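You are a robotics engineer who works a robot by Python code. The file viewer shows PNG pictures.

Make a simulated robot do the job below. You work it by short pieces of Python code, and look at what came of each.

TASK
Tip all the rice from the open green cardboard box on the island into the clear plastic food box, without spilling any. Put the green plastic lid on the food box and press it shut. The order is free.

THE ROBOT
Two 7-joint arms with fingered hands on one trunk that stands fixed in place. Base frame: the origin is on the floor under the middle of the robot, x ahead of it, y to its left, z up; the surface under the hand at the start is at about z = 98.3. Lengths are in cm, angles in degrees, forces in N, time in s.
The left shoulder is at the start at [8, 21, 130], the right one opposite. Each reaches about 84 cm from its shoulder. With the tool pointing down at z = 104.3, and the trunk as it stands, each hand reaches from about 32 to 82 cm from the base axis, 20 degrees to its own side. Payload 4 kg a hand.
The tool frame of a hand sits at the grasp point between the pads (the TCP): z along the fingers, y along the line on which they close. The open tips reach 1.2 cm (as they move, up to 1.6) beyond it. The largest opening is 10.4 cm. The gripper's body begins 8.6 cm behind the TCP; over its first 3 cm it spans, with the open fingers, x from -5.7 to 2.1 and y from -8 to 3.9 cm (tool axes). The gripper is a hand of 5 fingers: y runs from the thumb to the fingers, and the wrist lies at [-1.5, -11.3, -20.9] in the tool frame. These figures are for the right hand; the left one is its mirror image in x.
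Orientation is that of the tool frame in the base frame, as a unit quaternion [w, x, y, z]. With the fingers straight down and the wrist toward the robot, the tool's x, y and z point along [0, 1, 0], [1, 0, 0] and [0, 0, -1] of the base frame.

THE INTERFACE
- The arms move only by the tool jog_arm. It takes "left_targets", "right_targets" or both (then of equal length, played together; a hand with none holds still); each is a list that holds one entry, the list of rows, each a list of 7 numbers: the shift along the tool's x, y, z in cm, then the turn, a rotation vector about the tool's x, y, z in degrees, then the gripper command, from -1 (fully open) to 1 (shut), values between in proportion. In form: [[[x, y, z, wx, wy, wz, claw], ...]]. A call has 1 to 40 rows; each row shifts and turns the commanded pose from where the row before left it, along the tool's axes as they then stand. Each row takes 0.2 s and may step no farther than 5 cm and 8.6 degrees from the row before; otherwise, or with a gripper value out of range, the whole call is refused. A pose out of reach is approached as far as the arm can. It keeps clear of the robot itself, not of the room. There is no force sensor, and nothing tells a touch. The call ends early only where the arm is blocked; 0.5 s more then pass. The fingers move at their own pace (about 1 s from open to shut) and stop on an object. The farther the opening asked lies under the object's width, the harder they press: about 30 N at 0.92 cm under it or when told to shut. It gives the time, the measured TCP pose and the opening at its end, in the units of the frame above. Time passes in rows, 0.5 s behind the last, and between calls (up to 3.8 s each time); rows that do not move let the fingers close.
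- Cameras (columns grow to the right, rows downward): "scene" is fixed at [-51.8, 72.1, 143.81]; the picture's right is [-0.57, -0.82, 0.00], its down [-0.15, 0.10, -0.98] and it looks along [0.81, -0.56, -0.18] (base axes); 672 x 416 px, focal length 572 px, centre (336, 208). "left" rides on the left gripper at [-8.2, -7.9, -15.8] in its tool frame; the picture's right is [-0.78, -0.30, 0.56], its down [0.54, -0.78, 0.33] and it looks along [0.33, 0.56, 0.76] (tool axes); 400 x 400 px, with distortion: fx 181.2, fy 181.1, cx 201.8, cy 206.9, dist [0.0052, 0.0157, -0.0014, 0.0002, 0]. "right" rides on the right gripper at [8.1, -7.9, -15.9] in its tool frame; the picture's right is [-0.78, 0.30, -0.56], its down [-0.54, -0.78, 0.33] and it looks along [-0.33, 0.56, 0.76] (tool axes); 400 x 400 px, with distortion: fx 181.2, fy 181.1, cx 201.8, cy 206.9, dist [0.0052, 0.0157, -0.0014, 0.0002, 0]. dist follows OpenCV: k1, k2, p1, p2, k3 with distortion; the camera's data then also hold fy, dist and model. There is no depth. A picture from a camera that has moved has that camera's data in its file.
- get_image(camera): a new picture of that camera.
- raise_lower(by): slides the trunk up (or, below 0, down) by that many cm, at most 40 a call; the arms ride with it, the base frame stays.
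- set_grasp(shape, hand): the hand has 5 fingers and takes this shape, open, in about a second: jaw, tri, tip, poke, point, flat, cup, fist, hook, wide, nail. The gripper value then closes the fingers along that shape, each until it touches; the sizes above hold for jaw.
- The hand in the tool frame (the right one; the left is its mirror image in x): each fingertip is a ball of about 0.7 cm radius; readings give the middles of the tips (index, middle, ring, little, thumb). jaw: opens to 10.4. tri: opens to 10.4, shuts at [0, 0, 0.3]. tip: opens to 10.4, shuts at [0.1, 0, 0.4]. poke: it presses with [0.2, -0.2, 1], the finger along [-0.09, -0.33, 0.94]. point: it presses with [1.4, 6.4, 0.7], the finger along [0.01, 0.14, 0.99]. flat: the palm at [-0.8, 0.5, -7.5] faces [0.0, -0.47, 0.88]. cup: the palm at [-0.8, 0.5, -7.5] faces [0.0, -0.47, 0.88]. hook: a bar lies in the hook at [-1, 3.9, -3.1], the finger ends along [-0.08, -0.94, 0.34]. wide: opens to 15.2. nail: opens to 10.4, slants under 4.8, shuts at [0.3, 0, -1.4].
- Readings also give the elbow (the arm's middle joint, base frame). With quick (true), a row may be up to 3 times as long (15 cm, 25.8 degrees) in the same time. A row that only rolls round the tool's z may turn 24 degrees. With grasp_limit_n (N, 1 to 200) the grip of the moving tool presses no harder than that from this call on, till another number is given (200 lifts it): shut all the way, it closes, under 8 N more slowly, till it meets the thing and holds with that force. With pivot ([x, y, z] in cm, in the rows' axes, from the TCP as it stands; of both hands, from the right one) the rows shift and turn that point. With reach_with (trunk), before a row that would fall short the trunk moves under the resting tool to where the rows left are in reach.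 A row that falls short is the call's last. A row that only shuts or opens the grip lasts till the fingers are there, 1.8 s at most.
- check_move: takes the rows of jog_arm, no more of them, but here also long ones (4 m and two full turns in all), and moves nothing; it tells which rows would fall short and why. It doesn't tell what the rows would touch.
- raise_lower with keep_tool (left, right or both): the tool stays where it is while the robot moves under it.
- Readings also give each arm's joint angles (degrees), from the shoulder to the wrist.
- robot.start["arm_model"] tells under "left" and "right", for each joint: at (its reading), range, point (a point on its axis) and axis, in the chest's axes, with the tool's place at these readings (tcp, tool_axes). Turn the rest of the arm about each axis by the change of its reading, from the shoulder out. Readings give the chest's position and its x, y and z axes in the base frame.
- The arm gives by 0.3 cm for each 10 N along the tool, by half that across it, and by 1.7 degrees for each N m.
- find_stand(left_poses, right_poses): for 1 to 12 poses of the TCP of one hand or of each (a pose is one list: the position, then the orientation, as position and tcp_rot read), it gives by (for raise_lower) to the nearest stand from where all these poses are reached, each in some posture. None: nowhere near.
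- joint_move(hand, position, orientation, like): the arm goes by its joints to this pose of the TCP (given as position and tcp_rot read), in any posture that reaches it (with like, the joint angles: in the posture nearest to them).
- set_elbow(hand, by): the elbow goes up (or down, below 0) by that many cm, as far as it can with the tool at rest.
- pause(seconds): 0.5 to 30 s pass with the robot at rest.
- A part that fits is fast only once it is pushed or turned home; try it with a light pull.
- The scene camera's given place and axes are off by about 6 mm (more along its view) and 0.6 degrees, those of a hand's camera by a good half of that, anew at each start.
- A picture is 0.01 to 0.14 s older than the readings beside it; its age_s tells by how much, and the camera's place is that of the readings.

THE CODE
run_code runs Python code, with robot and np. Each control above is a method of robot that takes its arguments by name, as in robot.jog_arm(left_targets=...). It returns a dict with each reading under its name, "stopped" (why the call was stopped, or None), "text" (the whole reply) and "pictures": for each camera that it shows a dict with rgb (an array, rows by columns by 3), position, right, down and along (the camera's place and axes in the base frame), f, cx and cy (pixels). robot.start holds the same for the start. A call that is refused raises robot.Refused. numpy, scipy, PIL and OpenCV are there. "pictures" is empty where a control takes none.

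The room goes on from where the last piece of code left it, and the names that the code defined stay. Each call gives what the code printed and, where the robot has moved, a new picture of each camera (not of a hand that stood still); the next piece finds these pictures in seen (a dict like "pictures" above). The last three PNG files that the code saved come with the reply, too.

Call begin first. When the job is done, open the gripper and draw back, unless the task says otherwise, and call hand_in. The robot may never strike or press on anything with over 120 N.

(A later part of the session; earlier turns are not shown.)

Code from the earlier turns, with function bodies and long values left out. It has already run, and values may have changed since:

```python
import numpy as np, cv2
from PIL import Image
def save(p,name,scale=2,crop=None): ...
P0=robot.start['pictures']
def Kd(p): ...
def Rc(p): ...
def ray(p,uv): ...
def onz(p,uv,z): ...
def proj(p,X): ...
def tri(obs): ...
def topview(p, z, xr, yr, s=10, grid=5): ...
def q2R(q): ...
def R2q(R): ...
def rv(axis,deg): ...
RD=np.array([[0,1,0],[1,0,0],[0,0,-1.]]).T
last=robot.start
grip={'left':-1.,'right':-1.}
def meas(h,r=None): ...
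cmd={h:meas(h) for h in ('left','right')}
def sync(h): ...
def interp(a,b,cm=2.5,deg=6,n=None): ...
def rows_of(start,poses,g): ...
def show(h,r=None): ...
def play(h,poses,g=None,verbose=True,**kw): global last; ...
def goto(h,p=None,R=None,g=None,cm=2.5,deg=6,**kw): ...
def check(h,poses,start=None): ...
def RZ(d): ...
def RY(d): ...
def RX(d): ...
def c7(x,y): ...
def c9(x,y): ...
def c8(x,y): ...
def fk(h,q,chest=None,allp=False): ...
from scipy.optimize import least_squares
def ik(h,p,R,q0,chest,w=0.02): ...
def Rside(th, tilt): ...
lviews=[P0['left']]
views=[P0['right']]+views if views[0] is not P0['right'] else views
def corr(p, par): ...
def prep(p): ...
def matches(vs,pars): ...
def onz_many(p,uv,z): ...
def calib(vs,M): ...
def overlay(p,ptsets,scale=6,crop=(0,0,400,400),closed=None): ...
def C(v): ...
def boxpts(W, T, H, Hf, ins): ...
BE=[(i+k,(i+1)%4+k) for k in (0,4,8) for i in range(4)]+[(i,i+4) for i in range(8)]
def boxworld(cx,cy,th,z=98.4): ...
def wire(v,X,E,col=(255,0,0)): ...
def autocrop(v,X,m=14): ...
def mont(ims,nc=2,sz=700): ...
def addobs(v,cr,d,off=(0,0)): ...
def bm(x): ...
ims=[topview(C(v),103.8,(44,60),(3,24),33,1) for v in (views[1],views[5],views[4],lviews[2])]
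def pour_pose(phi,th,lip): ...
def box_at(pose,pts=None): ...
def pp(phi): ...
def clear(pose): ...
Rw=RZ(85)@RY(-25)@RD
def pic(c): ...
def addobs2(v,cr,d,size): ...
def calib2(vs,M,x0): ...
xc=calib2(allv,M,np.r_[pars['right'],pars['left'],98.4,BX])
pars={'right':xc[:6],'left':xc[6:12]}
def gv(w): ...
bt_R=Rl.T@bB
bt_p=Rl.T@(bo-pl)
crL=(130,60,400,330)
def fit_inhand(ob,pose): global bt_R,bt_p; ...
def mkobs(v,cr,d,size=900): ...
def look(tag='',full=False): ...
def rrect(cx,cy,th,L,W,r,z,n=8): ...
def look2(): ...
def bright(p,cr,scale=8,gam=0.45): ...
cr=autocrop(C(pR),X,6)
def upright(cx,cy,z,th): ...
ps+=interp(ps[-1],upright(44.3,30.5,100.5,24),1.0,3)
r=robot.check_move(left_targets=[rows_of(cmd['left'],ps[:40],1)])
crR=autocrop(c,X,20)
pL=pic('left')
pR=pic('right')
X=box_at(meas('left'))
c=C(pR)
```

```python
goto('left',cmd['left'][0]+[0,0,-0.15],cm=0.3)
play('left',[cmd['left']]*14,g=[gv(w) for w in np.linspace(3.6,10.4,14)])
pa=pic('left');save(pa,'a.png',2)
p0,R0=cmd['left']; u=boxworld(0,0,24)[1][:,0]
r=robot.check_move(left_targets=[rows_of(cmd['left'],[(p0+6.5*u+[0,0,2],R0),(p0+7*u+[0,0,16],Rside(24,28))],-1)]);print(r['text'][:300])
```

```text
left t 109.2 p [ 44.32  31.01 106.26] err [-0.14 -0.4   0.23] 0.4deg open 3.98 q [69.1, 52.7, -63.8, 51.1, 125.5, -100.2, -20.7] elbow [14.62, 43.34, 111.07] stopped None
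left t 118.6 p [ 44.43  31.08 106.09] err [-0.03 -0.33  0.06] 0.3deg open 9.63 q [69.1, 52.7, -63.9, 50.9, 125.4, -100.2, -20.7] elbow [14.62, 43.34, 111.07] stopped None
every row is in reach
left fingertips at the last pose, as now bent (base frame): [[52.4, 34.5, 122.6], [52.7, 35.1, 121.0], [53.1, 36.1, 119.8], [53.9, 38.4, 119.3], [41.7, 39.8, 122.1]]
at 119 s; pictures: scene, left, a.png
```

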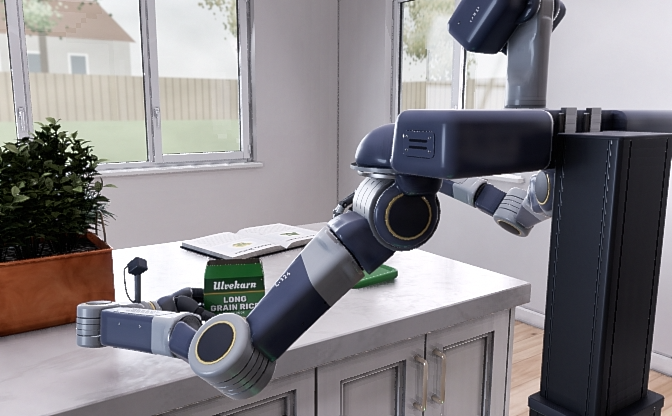

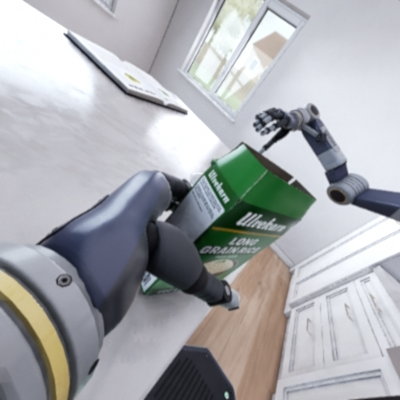

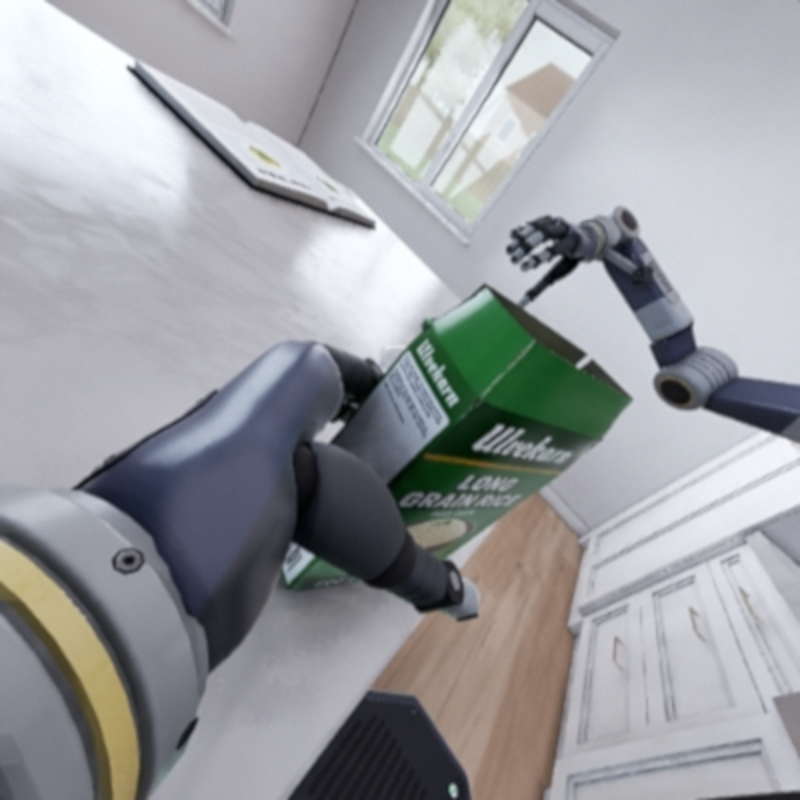

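```python
play('left',[cmd['left']]*2,g=-1)
goto('left',p0+6.5*u+[0,0,2],R0,cm=0.8)
goto('left',p0+7*u+[0,0,18],Rside(24,30),cm=1.5,deg=3)
goto('left',[50,36,127],Rside(15,55),cm=2,deg=4)
p=pic('left');lviews.append(p);save(p,'a.png',2.5)
```

```text
left t 121.4 p [ 44.43  31.08 106.09] err [-0.03 -0.33  0.06] 0.3deg open 9.63 q [69.1, 52.7, -63.9, 50.9, 125.4, -100.2, -20.7] elbow [14.62, 43.34, 111.07] stopped None
left t 123.7 p [ 47.04  36.9  108.11] err [-0.06 -0.45  0.08] 0.3deg open 9.63 q [59.9, 63.5, -61.0, 28.5, 129.1, -109.2, -27.3] elbow [19.89, 44.62, 115.44] stopped None
left t 126.4 p [ 47.24  37.26 124.14] err [-0.07 -0.55  0.11] 0.6deg open 9.63 q [67.4, 79.7, -57.1, 50.3, 129.4, -103.8, -6.5] elbow [17.82, 48.81, 123.23] stopped None
left t 128.4 p [ 49.85  35.56 127.17] err [-0.15 -0.44  0.17] 0.3deg open 9.63 q [71.9, 89.4, -59.4, 68.4, 117.8, -87.9, -0.1] elbow [15.67, 50.02, 129.22] stopped None
at 128 s; pictures: scene, left, a.png
```

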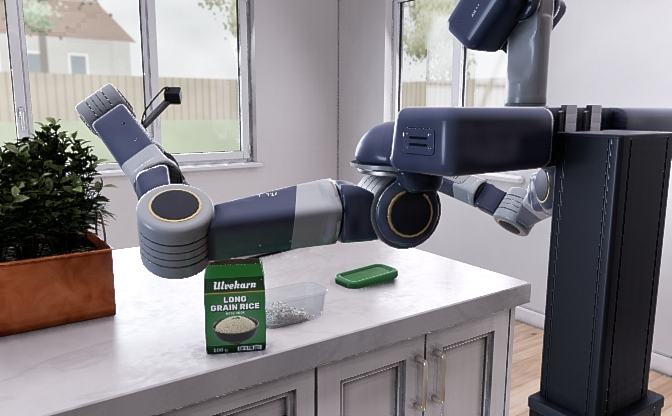

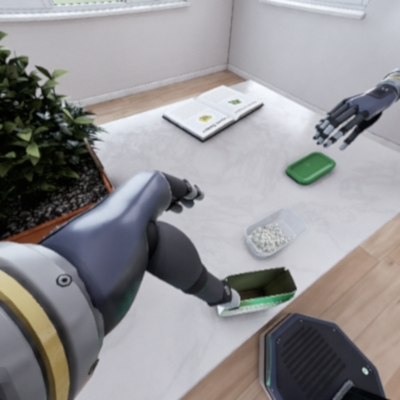

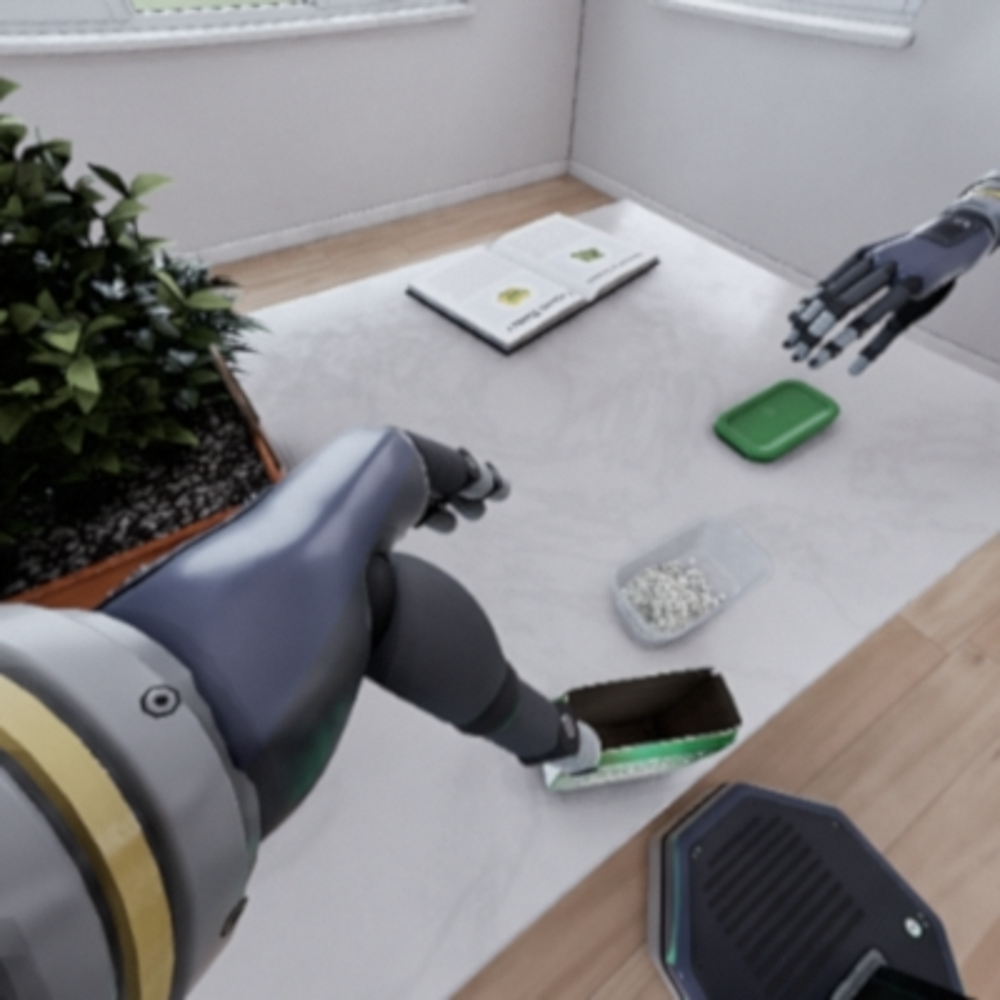

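```python
goto('left',[52.5,38.5,127],RD,cm=2,deg=5)
p=pic('left');lviews.append(p);Image.fromarray(bright(p,(250,150,400,340),5,0.6)).save('a.png')
print(last['left_fingertips'])
new=[]
for pp_,R in [([58,1,113],RZ(20)@RD),([63,-20,110],RZ(20)@RD),([63,-17,106],RZ(0)@RD)]:
    goto('right',pp_,R,cm=2,deg=6); p=pic('right');views.append(p);new.append(p)
mont([v['rgb'] for v in new],2,700).save('b.png')
```

```text
left t 132.5 p [ 52.24  38.04 127.01] err [-0.26 -0.46  0.01] 0.2deg open 9.63 q [72.8, 101.8, -65.6, 85.9, 89.8, -79.1, 16.6] elbow [14.88, 50.07, 135.8] stopped None
[[-0.62, 5.92, 0.26], [1.17, 5.9, 0.4], [2.67, 5.83, 0.06], [4.29, 5.62, -1.81], [-0.09, -5.96, 0.11]]
right t 137.1 p [ 58.01   1.   112.9 ] err [ 0.01  0.   -0.1 ] 0.0deg open 10.36 q [17.2, 86.6, -79.5, 81.5, 59.2, -72.9, 45.3] elbow [36.24, -31.68, 128.61] stopped None
right t 139.9 p [ 62.77 -19.97 109.8 ] err [-0.23  0.03 -0.2 ] 0.2deg open 10.36 q [42.7, 80.0, -75.9, 77.0, 69.2, -64.8, 12.7] elbow [28.08, -42.55, 124.28] stopped None
right t 141.2 p [ 62.88 -17.07 105.79] err [-0.12 -0.07 -0.21] 0.3deg open 10.36 q [36.7, 78.7, -82.1, 80.1, 52.0, -68.5, 45.8] elbow [30.19, -40.18, 123.41] stopped None
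at 141 s; pictures: scene, right, left, a.png, b.png
```

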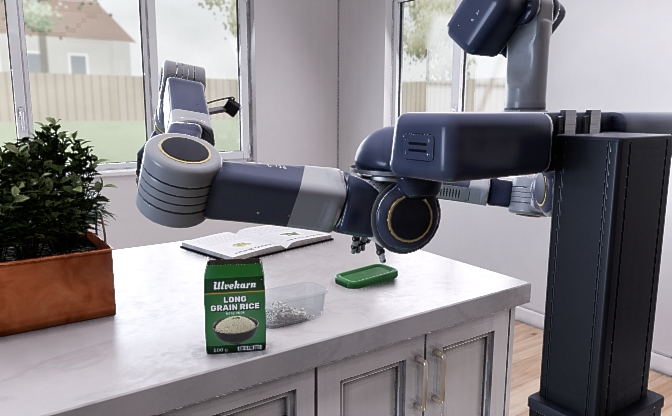

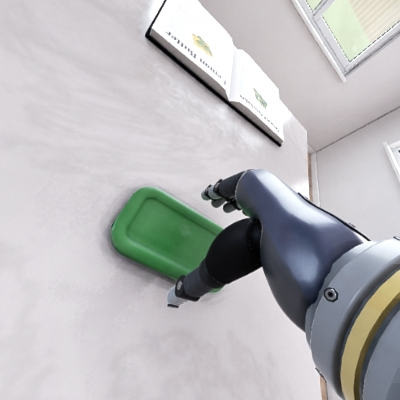

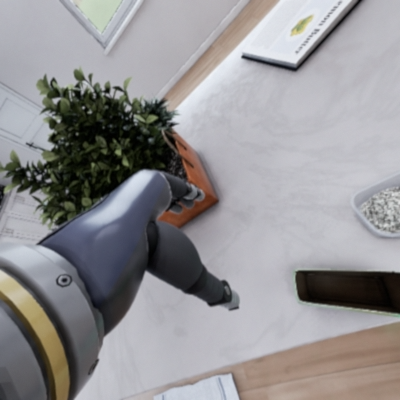

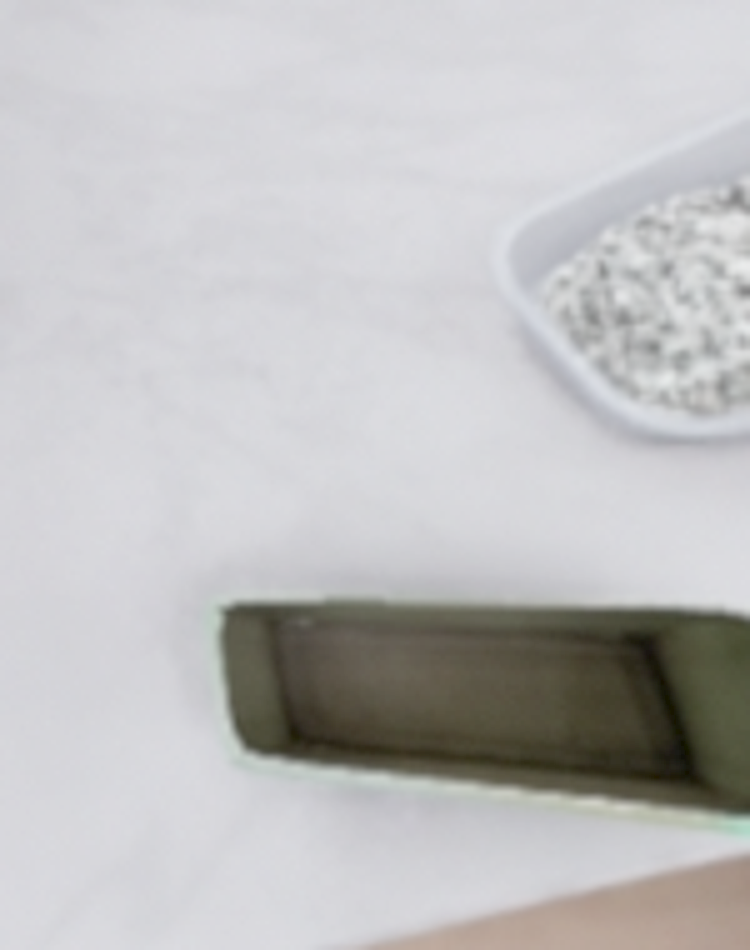

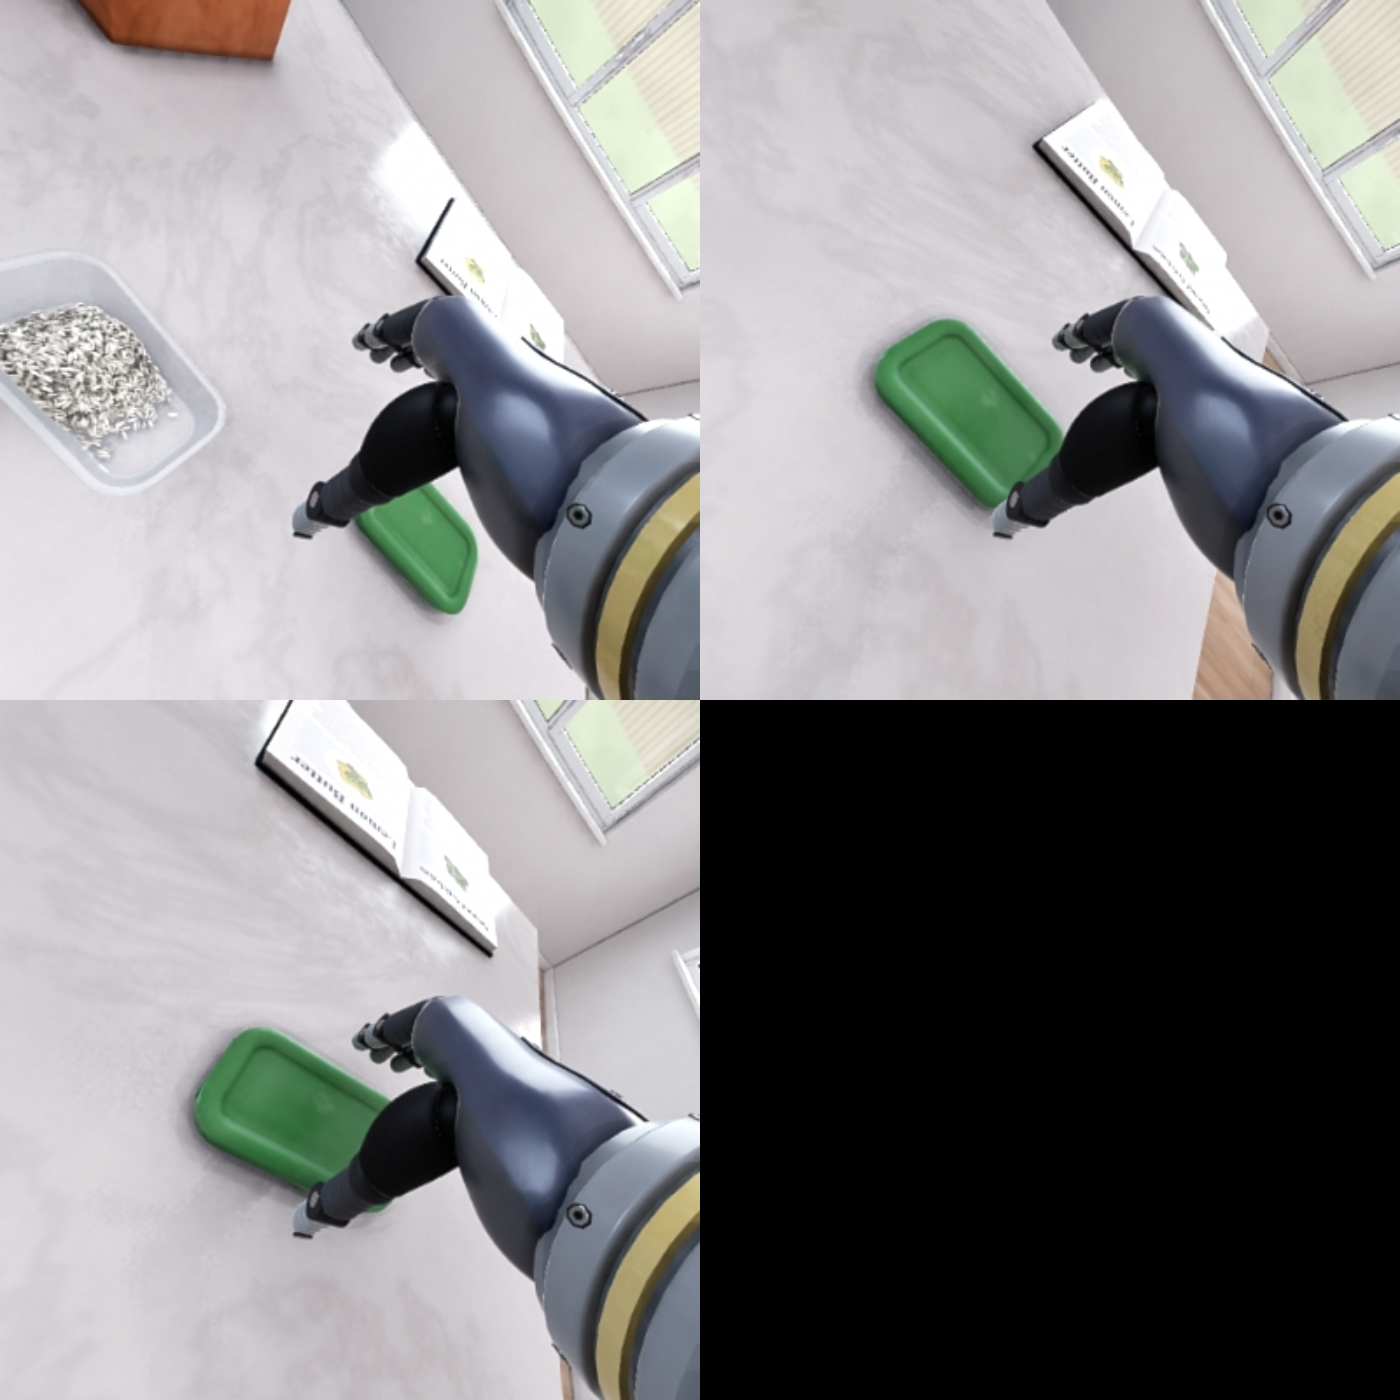

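```python
from scipy.spatial import ConvexHull
def green_contour(v,near,hand=True,up=4):
    rgb=cv2.resize(v['rgb'],None,fx=up,fy=up,interpolation=cv2.INTER_CUBIC).astype(np.float32)
    gness=rgb[...,1]-0.5*(rgb[...,0]+rgb[...,2])
    m=(gness>20).astype(np.uint8)
    n,lab,st,cen=cv2.connectedComponentsWithStats(m)
    uv=proj(C(v),near); reg=np.zeros_like(m); cv2.fillConvexPoly(reg,cv2.convexHull(((uv+0.5)*up).astype(np.int32)),1)
    cnt=np.bincount(lab[(reg>0)&(m>0)],minlength=n); 
    if cnt.max()<200: return np.zeros((0,2))
    mm=np.isin(lab,np.where(cnt>150)[0]).astype(np.uint8)
    cs=np.vstack([c[:,0] for c in cv2.findContours(mm,cv2.RETR_EXTERNAL,cv2.CHAIN_APPROX_NONE)[0]])
    # keep only points whose outside is bright table
    lum=rgb.mean(2); out=(cv2.dilate(mm,np.ones((9,9)))==0)
    dark=cv2.dilate(((lum<85)&out).astype(np.uint8),np.ones((21,21)))
    ok=(dark[cs[:,1],cs[:,0]]==0)&(cs.min(1)>3*up)&(cs.max(1)<397*up)
    return ((cs[ok]+0.5)/up-0.5)[::6]
def sdist(poly,pts):
    h=ConvexHull(poly); return (pts@h.equations[:,:2].T+h.equations[:,2]).max(1)
def lidpts(x,z0):
    cx,cy,th,L,W,r,H=x[:7]
    return np.vstack([rrect(cx,cy,th,L,W,r,z0),rrect(cx,cy,th,L,W,r,z0+H-0.4),rrect(cx,cy,th,L-0.25,W-0.25,r-0.12,z0+H-0.12),rrect(cx,cy,th,L-0.8,W-0.8,r-0.4,z0+H)])
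near=rrect(64.3,-17,0,17,10,2,99.5)
lv=[]
for v in views+lviews:
    uv=proj(C(v),near)
    if uv.min()<-2000: continue
    if np.linalg.norm(np.array(v['position'])-[64,-17,99])>62: continue
    c=green_contour(v,near)
    if len(c)>40: lv.append((v,c))
print(len(lv))
def f(x): return np.concatenate([sdist(proj(C(v),lidpts(x,x[7])),c) for v,c in lv]+[[(x[7]-98.45)*30]])
s=least_squares(f,[64.3,-17,0,17,10,2.5,1.6,98.45],loss='cauchy',f_scale=1.0);print(s.x,np.median(np.abs(s.fun)));LD=s.x
ims=[]
for v,c in lv[:12]:
    P=proj(C(v),lidpts(LD,LD[7]));h=ConvexHull(P);cr=autocrop(C(v),near,10)
    ims.append(overlay(v,[(P[h.vertices],(255,0,0),'loop')],400/(cr[2]-cr[0]),cr))
mont(ims,4,400).save('a.png')
```

```text
11
Traceback (most recent call last):
  File "code36", line 33, in <module>
    s=least_squares(f,[64.3,-17,0,17,10,2.5,1.6,98.45],loss='cauchy',f_scale=1.0);print(s.x,np.median(np.abs(s.fun)));LD=s.x
  File "code36", line 32, in f
    def f(x): return np.concatenate([sdist(proj(C(v),lidpts(x,x[7])),c) for v,c in lv]+[[(x[7]-98.45)*30]])
                                     ~~~~~^^^^^^^^^^^^^^^^^^^^^^^^^^^^^
  File "code36", line 19, in sdist
    h=ConvexHull(poly); return (pts@h.equations[:,:2].T+h.equations[:,2]).max(1)
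scipy.spatial._qhull.QhullError: QH6421 qhull internal error (qh_maxsimplex): qh.MAXwidth required for qh_maxsimplex.  Used to estimate determinate

While executing:  | qhull i Qt
Options selected for Qhull 2020.2.r 2020/08/31:
  run-id 821204125  incidence  Qtriangulate  _pre-merge  _zero-centrum
  _max-width  0  Error-roundoff 8.6e-12  _one-merge 4.3e-11
  _near-inside 2.1e-10  Visible-distance 1.7e-11  U-max-coplanar 1.7e-11
  Width-outside 3.4e-11  _wide-facet 1e-10  _maxoutside 5.1e-11

A Qhull internal error has occurred.  Please send the input and output to
qhull_bug@qhull.org. If you can duplicate the error with logging ('T4z'), please
include the log file.
at 141 s; pictures: none, as the robot has not moved
```

```python
x0=np.array([64.3,-17,0.1,17,10,2.5,1.6,98.45]);d0=np.array([2,2,8,2,1.5,1.2,0.9,0.4])
s=least_squares(f,x0,bounds=(x0-d0,x0+d0),loss='soft_l1',f_scale=1.0);s=least_squares(f,s.x,bounds=(x0-d0,x0+d0),loss='cauchy',f_scale=1.0);print(s.x,np.median(np.abs(s.fun)));LD=s.x
ims=[]
for v,c in lv[:12]:
    P=proj(C(v),lidpts(LD,LD[7]));h=ConvexHull(P);cr=autocrop(C(v),near,10)
    ims.append(overlay(v,[(P[h.vertices],(255,0,0),'loop')],400/(cr[2]-cr[0]),cr))
mont(ims,4,400).save('a.png')
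```

```text
[ 64.63 -18.12  -1.86  17.33   9.65   3.05   1.8   98.85] 0.5509040150643614
at 141 s; pictures: a.png
```

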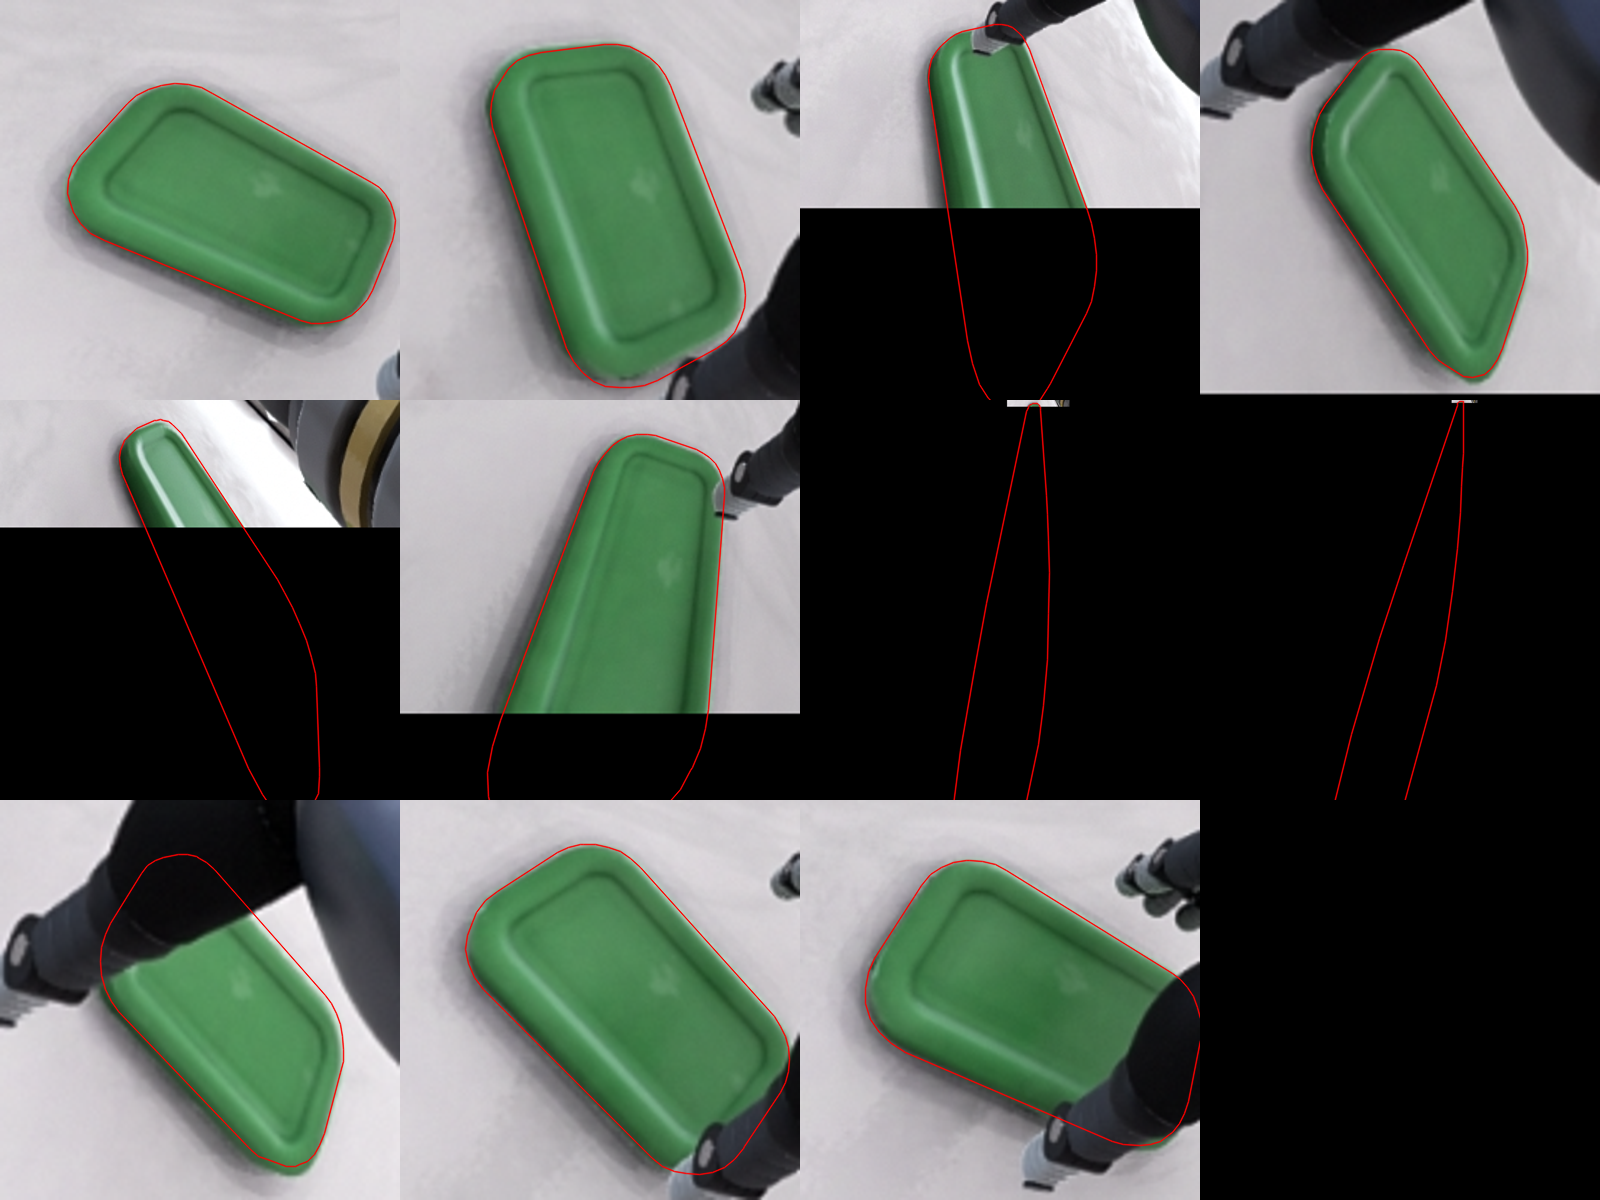

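```python
Sx=pic('scene')
save(Sx,'a.png',14,(325,252,410,300))
save(Sx,'b.png',12,(250,270,340,335))
```

```text
at 143 s; pictures: a.png, b.png
```

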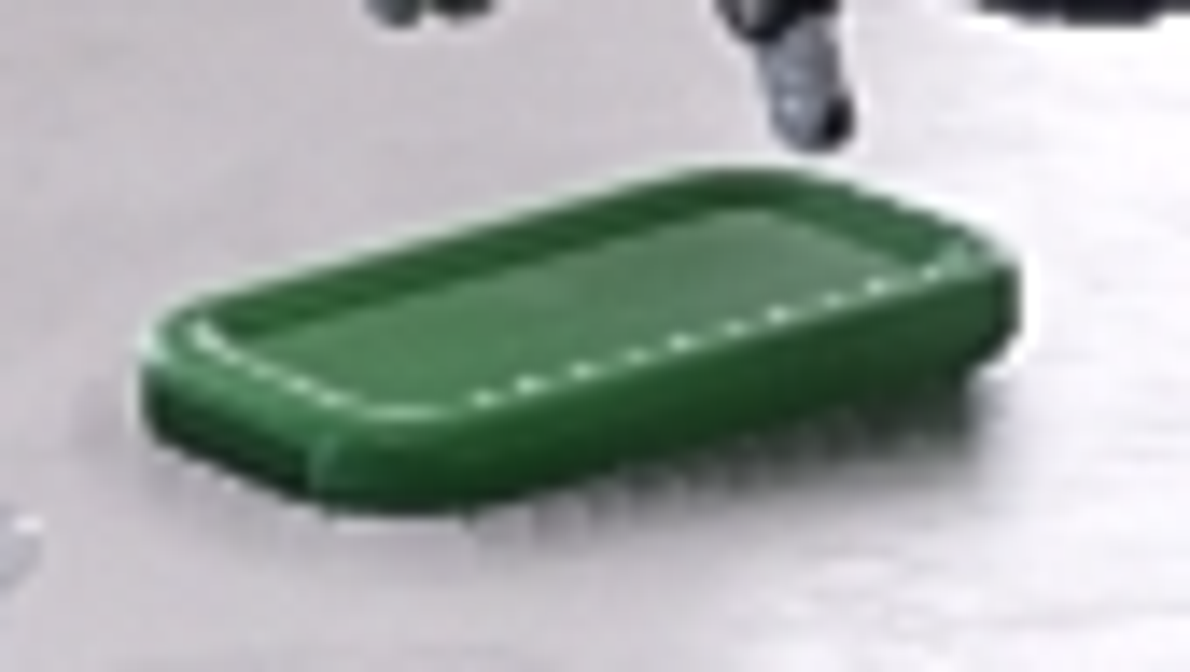

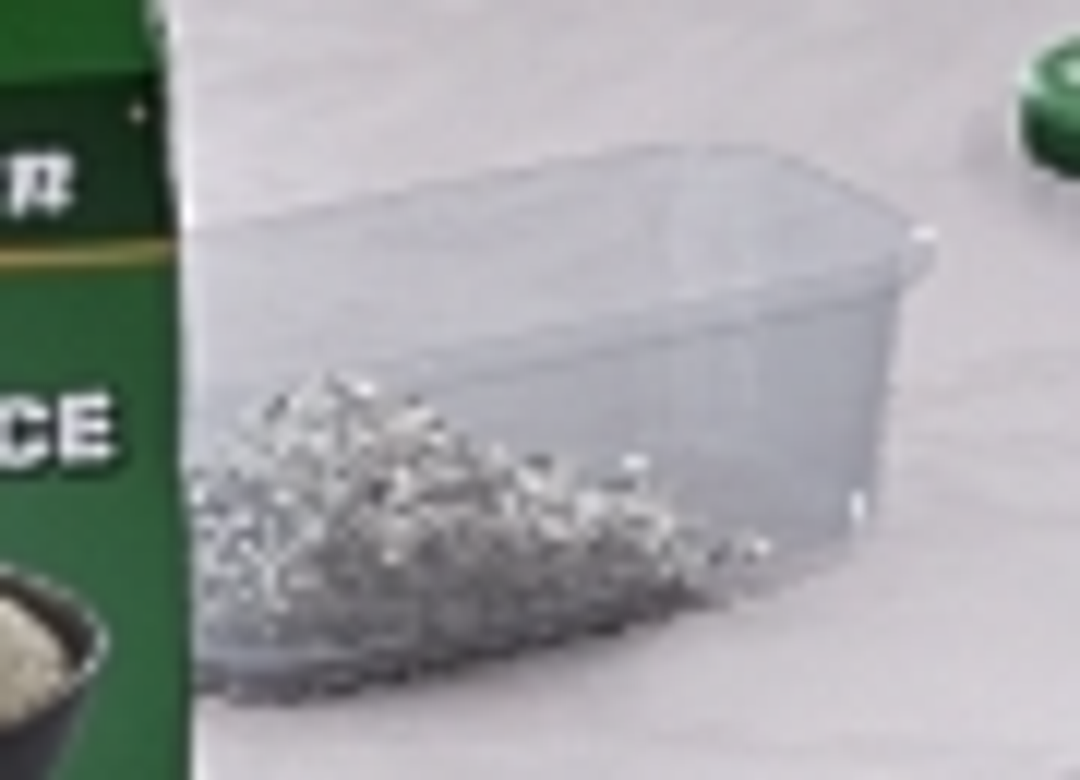

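```python
lv2=[(v,c) for i,(v,c) in enumerate(lv) if i not in (6,7)]
for v in (lviews[2],lviews[3],lviews[4],lviews[5]):
    c=green_contour(v,near); lv2.append((v,c))
def f(x): return np.concatenate([sdist(proj(C(v),lidpts(x,x[7])),c) for v,c in lv2])
x0=np.array([64.6,-18,-1.8,17.3,9.7,2.5,1.6,99]);d0=np.array([2,2,8,2,1.5,1.2,0.9,1.2])
s=least_squares(f,x0,bounds=(x0-d0,x0+d0),loss='cauchy',f_scale=1.0);print(s.x,np.median(np.abs(s.fun)));LD=s.x
ims=[topview(C(v),104.6,(45,59),(3,24),33,1) for v in (views[1],views[5],views[4],new[0],views[-4],views[-5])]
Image.fromarray(np.vstack([np.hstack(ims[:2]),np.hstack(ims[2:4]),np.hstack(ims[4:])])).save('b.png')
```

```text
[ 64.58 -18.14  -1.88  17.22   9.73   3.03   1.24  99.41] 0.4776646031189955
at 143 s; pictures: b.png
```

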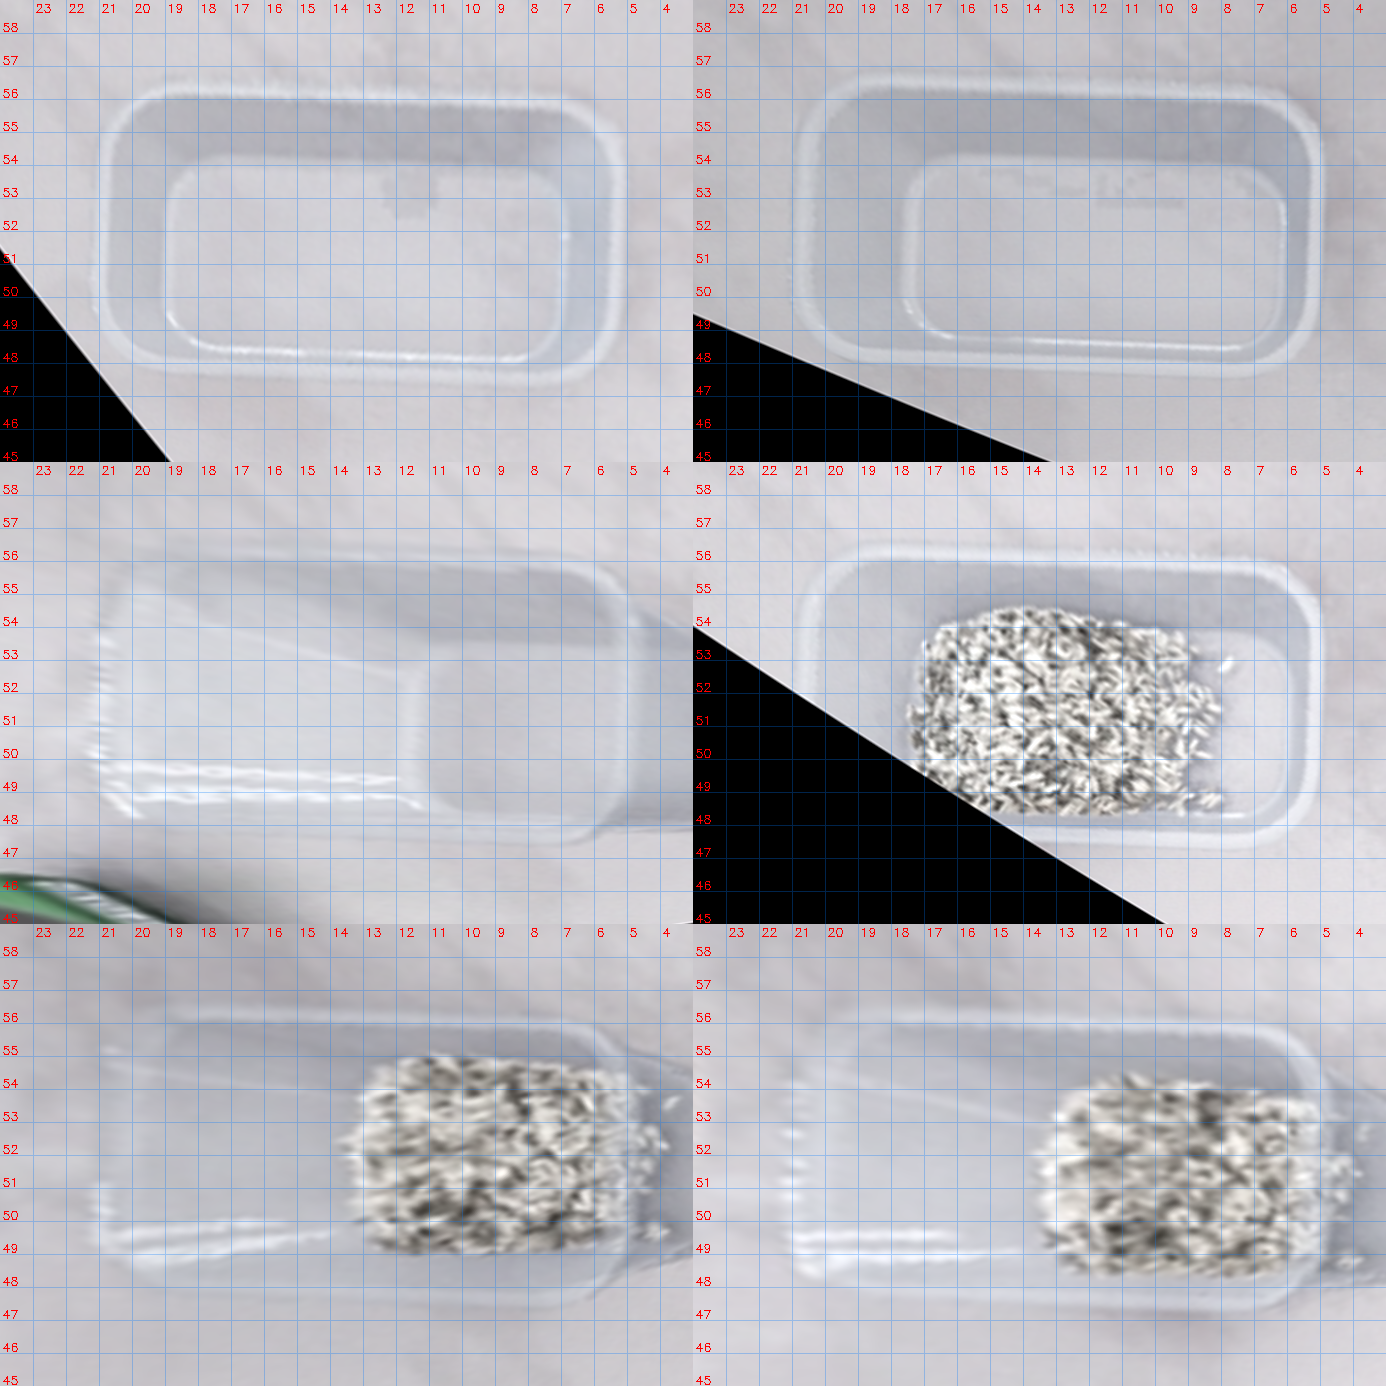

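```python
# scene camera correction from known points (carton at start)
Xb0=bm(xc[13:]);Xb0[:,2]+=xc[12]-98.4
sob=[(Xb0[3],c8(125,860)),(Xb0[0],c8(597,832)),(Xb0[7],c8(103,250)),(Xb0[4],c8(590,228)),(Xb0[11],c8(120,142)),(Xb0[8],c8(562,125))]
S0=dict(P0['scene']);S0['h']='scene';pars['scene']=np.zeros(6)
cl=green_contour(S0,rrect(64.3,-17,0,22,16,2,99.5))
def fs(x):
    c=corr(S0,x); return np.r_[np.concatenate([proj(c,X)[0]-uv for X,uv in sob]),sdist(proj(c,lidpts(LD,LD[7])),cl)*0.3,x[:3]/0.6,x[3:]/0.7]
s=least_squares(fs,np.zeros(6),loss='soft_l1');pars['scene']=s.x;print(s.x,np.abs(s.fun).mean())
cS=C(Sx);o,v=ray(cS,(250+340/12-0.5,270+378/12-0.5))
for x in (50,51,52,53,54): print(o+v*(x-o[0])/v[0])
rim=rrect(52.0,13.1,2,16.2,9.0,2.3,104.5)
P=proj(cS,lidpts(LD,LD[7]));h=ConvexHull(P)
Image.fromarray(overlay(Sx,[(proj(cS,rim),(255,0,0),'loop'),(P[h.vertices],(255,0,0),'loop'),(proj(cS,rrect(64.58,-18.14,-1.9,14.8,7.4,2,98.45)),(0,0,255),'loop'),(proj(cS,rrect(52.0,13.1,2,14.2,7,2,98.45)),(0,0,255),'loop')],9,(250,250,410,335))).save('a.png')
```

```text
[-0.5  -0.15  0.17 -0.43 -0.12 -0.53] 0.31547936879573135
[ 50.    17.31 103.7 ]
[ 51.    16.76 103.3 ]
[ 52.    16.22 102.9 ]
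[ 53.    15.68 102.51]
[ 54.    15.13 102.11]
at 143 s; pictures: a.png
```

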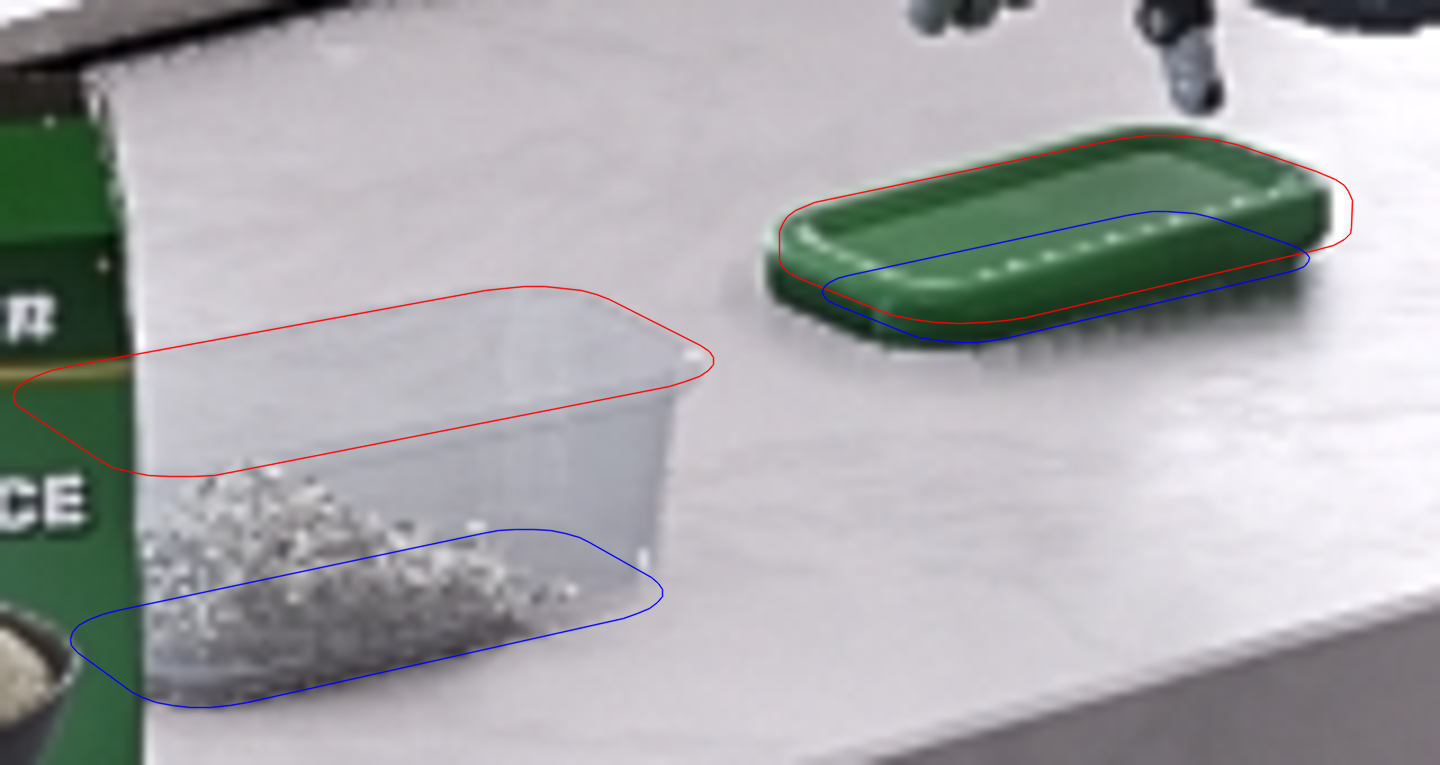

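```python
Rl0=RZ(1.9)@RD
goto('right',[64.58,-18.1,106],Rl0,cm=1.5)
last=robot.set_grasp(shape='wide',hand='right');grip['right']=-1
print(last['right_opening'],last['right_fingertips'])
def gw(w): return 1-w/7.6
play('right',[cmd['right']]*2,g=gw(12.0),grasp_limit_n=12)
print(last['right_opening'],last['right_fingertips'])
p=pic('right');views.append(p)
P=proj(C(p),lidpts(LD,LD[7]));h=ConvexHull(P);pr,Rr=meas('right')
Image.fromarray(overlay(p,[(P[h.vertices],(255,0,0),'loop'),(proj(C(p),np.array(last['right_fingertips'])@Rr.T+pr),(255,255,0),'pt')],4.5,(80,130,300,350))).save('a.png')
```

```text
right t 146.1 p [ 64.46 -18.09 106.01] err [-0.12  0.01  0.01] 0.3deg open 10.36 q [36.4, 78.8, -81.8, 75.7, 54.3, -65.6, 40.1] elbow [30.41, -40.01, 124.23] stopped None
14.99 [[0.57, 8.26, -1.33], [-1.09, 8.21, -1.24], [-2.84, 8.04, -1.38], [-4.5, 7.41, -3.38], [0.02, -8.3, -1.39]]
right t 148.8 p [ 64.45 -18.09 105.99] err [-0.13  0.01 -0.01] 0.3deg open 12.14 q [36.3, 78.8, -81.9, 75.7, 54.2, -65.6, 40.2] elbow [30.41, -40.01, 124.23] stopped None
12.14 [[0.6, 6.45, -0.19], [-1.16, 6.71, -0.1], [-2.83, 6.83, -0.35], [-4.29, 6.15, -2.21], [-0.04, -6.6, -0.27]]
at 149 s; pictures: scene, right, a.png
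```

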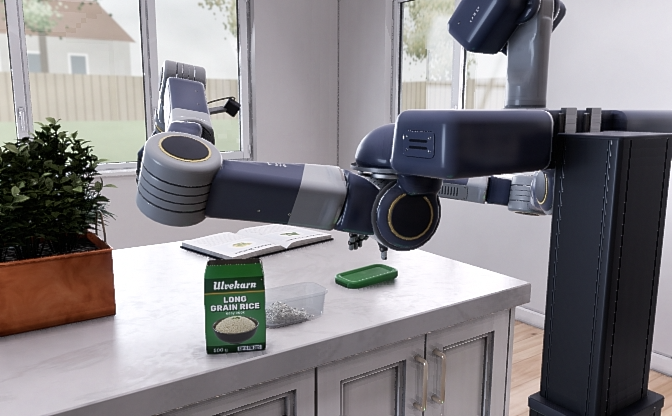

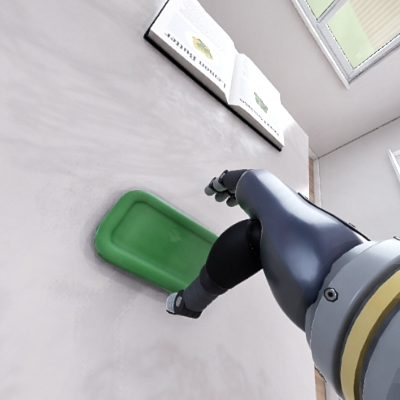

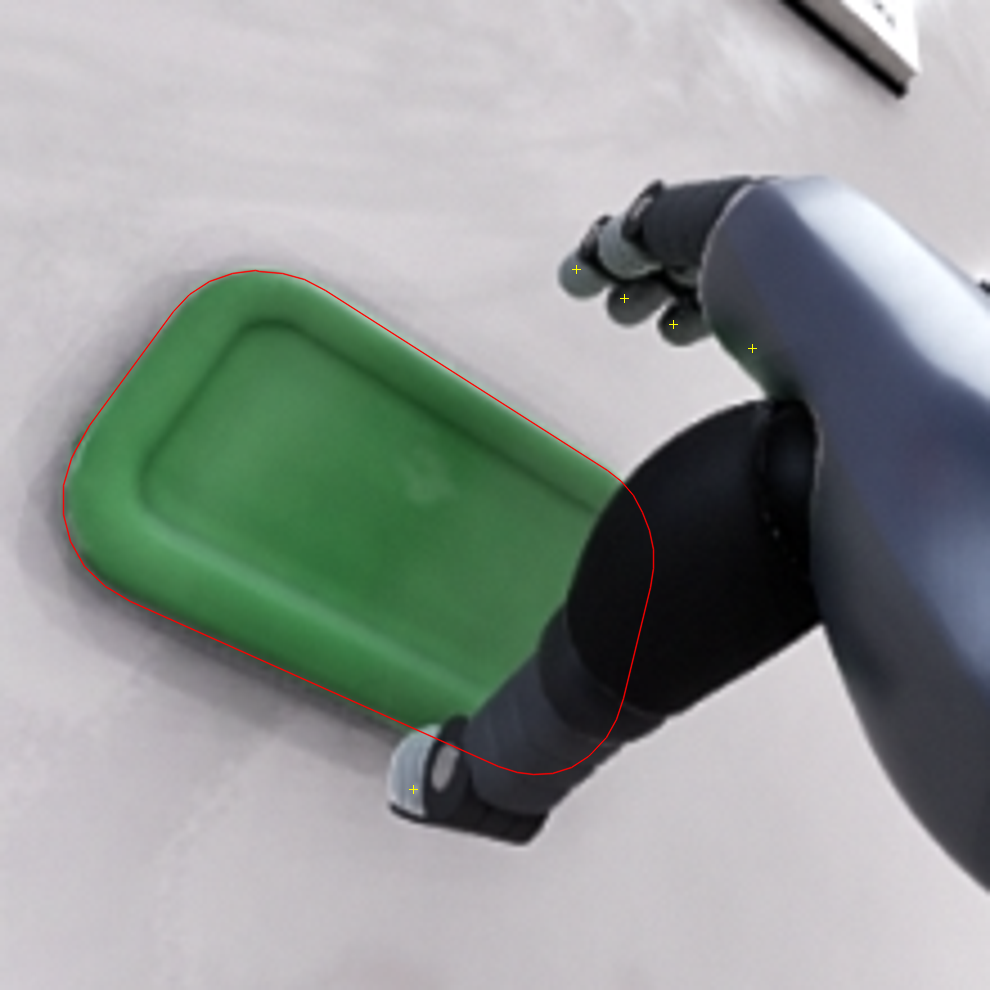

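```python
play('right',[cmd['right']]*2,g=gw(9.6));print(last['right_fingertips'])
play('right',[cmd['right']]*2,g=gw(11.8));print(last['right_fingertips'])
goto('right',[64.7,-18.1,101.5],cm=1)
p=pic('right');views.append(p)
def lidover(p,name):
    P=proj(C(p),lidpts(LD,LD[7]));h=ConvexHull(P);pr,Rr=meas('right')
    Image.fromarray(overlay(p,[(P[h.vertices],(255,0,0),'loop'),(proj(C(p),np.array(last['right_fingertips'])@Rr.T+pr),(255,255,0),'pt')],4.5,(80,130,300,350))).save(name)
lidover(p,'a.png')
save(pic('scene'),'b.png',12,(320,240,410,305))
```

```text
right t 152.3 p [ 64.45 -18.08 105.99] err [-0.13  0.02 -0.01] 0.3deg open 9.58 q [36.3, 78.8, -81.9, 75.7, 54.2, -65.6, 40.2] elbow [30.41, -40.01, 124.23] stopped None
[[0.62, 5.58, 0.42], [-1.15, 5.47, 0.37], [-2.68, 5.47, 0.06], [-4.32, 5.56, -1.78], [0.02, -5.64, 0.27]]
right t 153.3 p [ 64.45 -18.08 105.99] err [-0.13  0.02 -0.01] 0.3deg open 11.81 q [36.3, 78.8, -81.9, 75.7, 54.2, -65.6, 40.2] elbow [30.41, -40.01, 124.23] stopped None
[[0.6, 6.5, -0.04], [-1.15, 6.6, -0.02], [-2.72, 6.69, -0.33], [-4.32, 6.3, -2.39], [-0.02, -6.54, -0.13]]
right t 154.7 p [ 64.59 -18.05 101.36] err [-0.11  0.05 -0.14] 0.3deg open 11.81 q [36.0, 73.7, -84.1, 73.8, 49.7, -61.3, 40.7] elbow [30.26, -39.8, 121.39] stopped None
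at 155 s; pictures: scene, right, a.png, b.png
```

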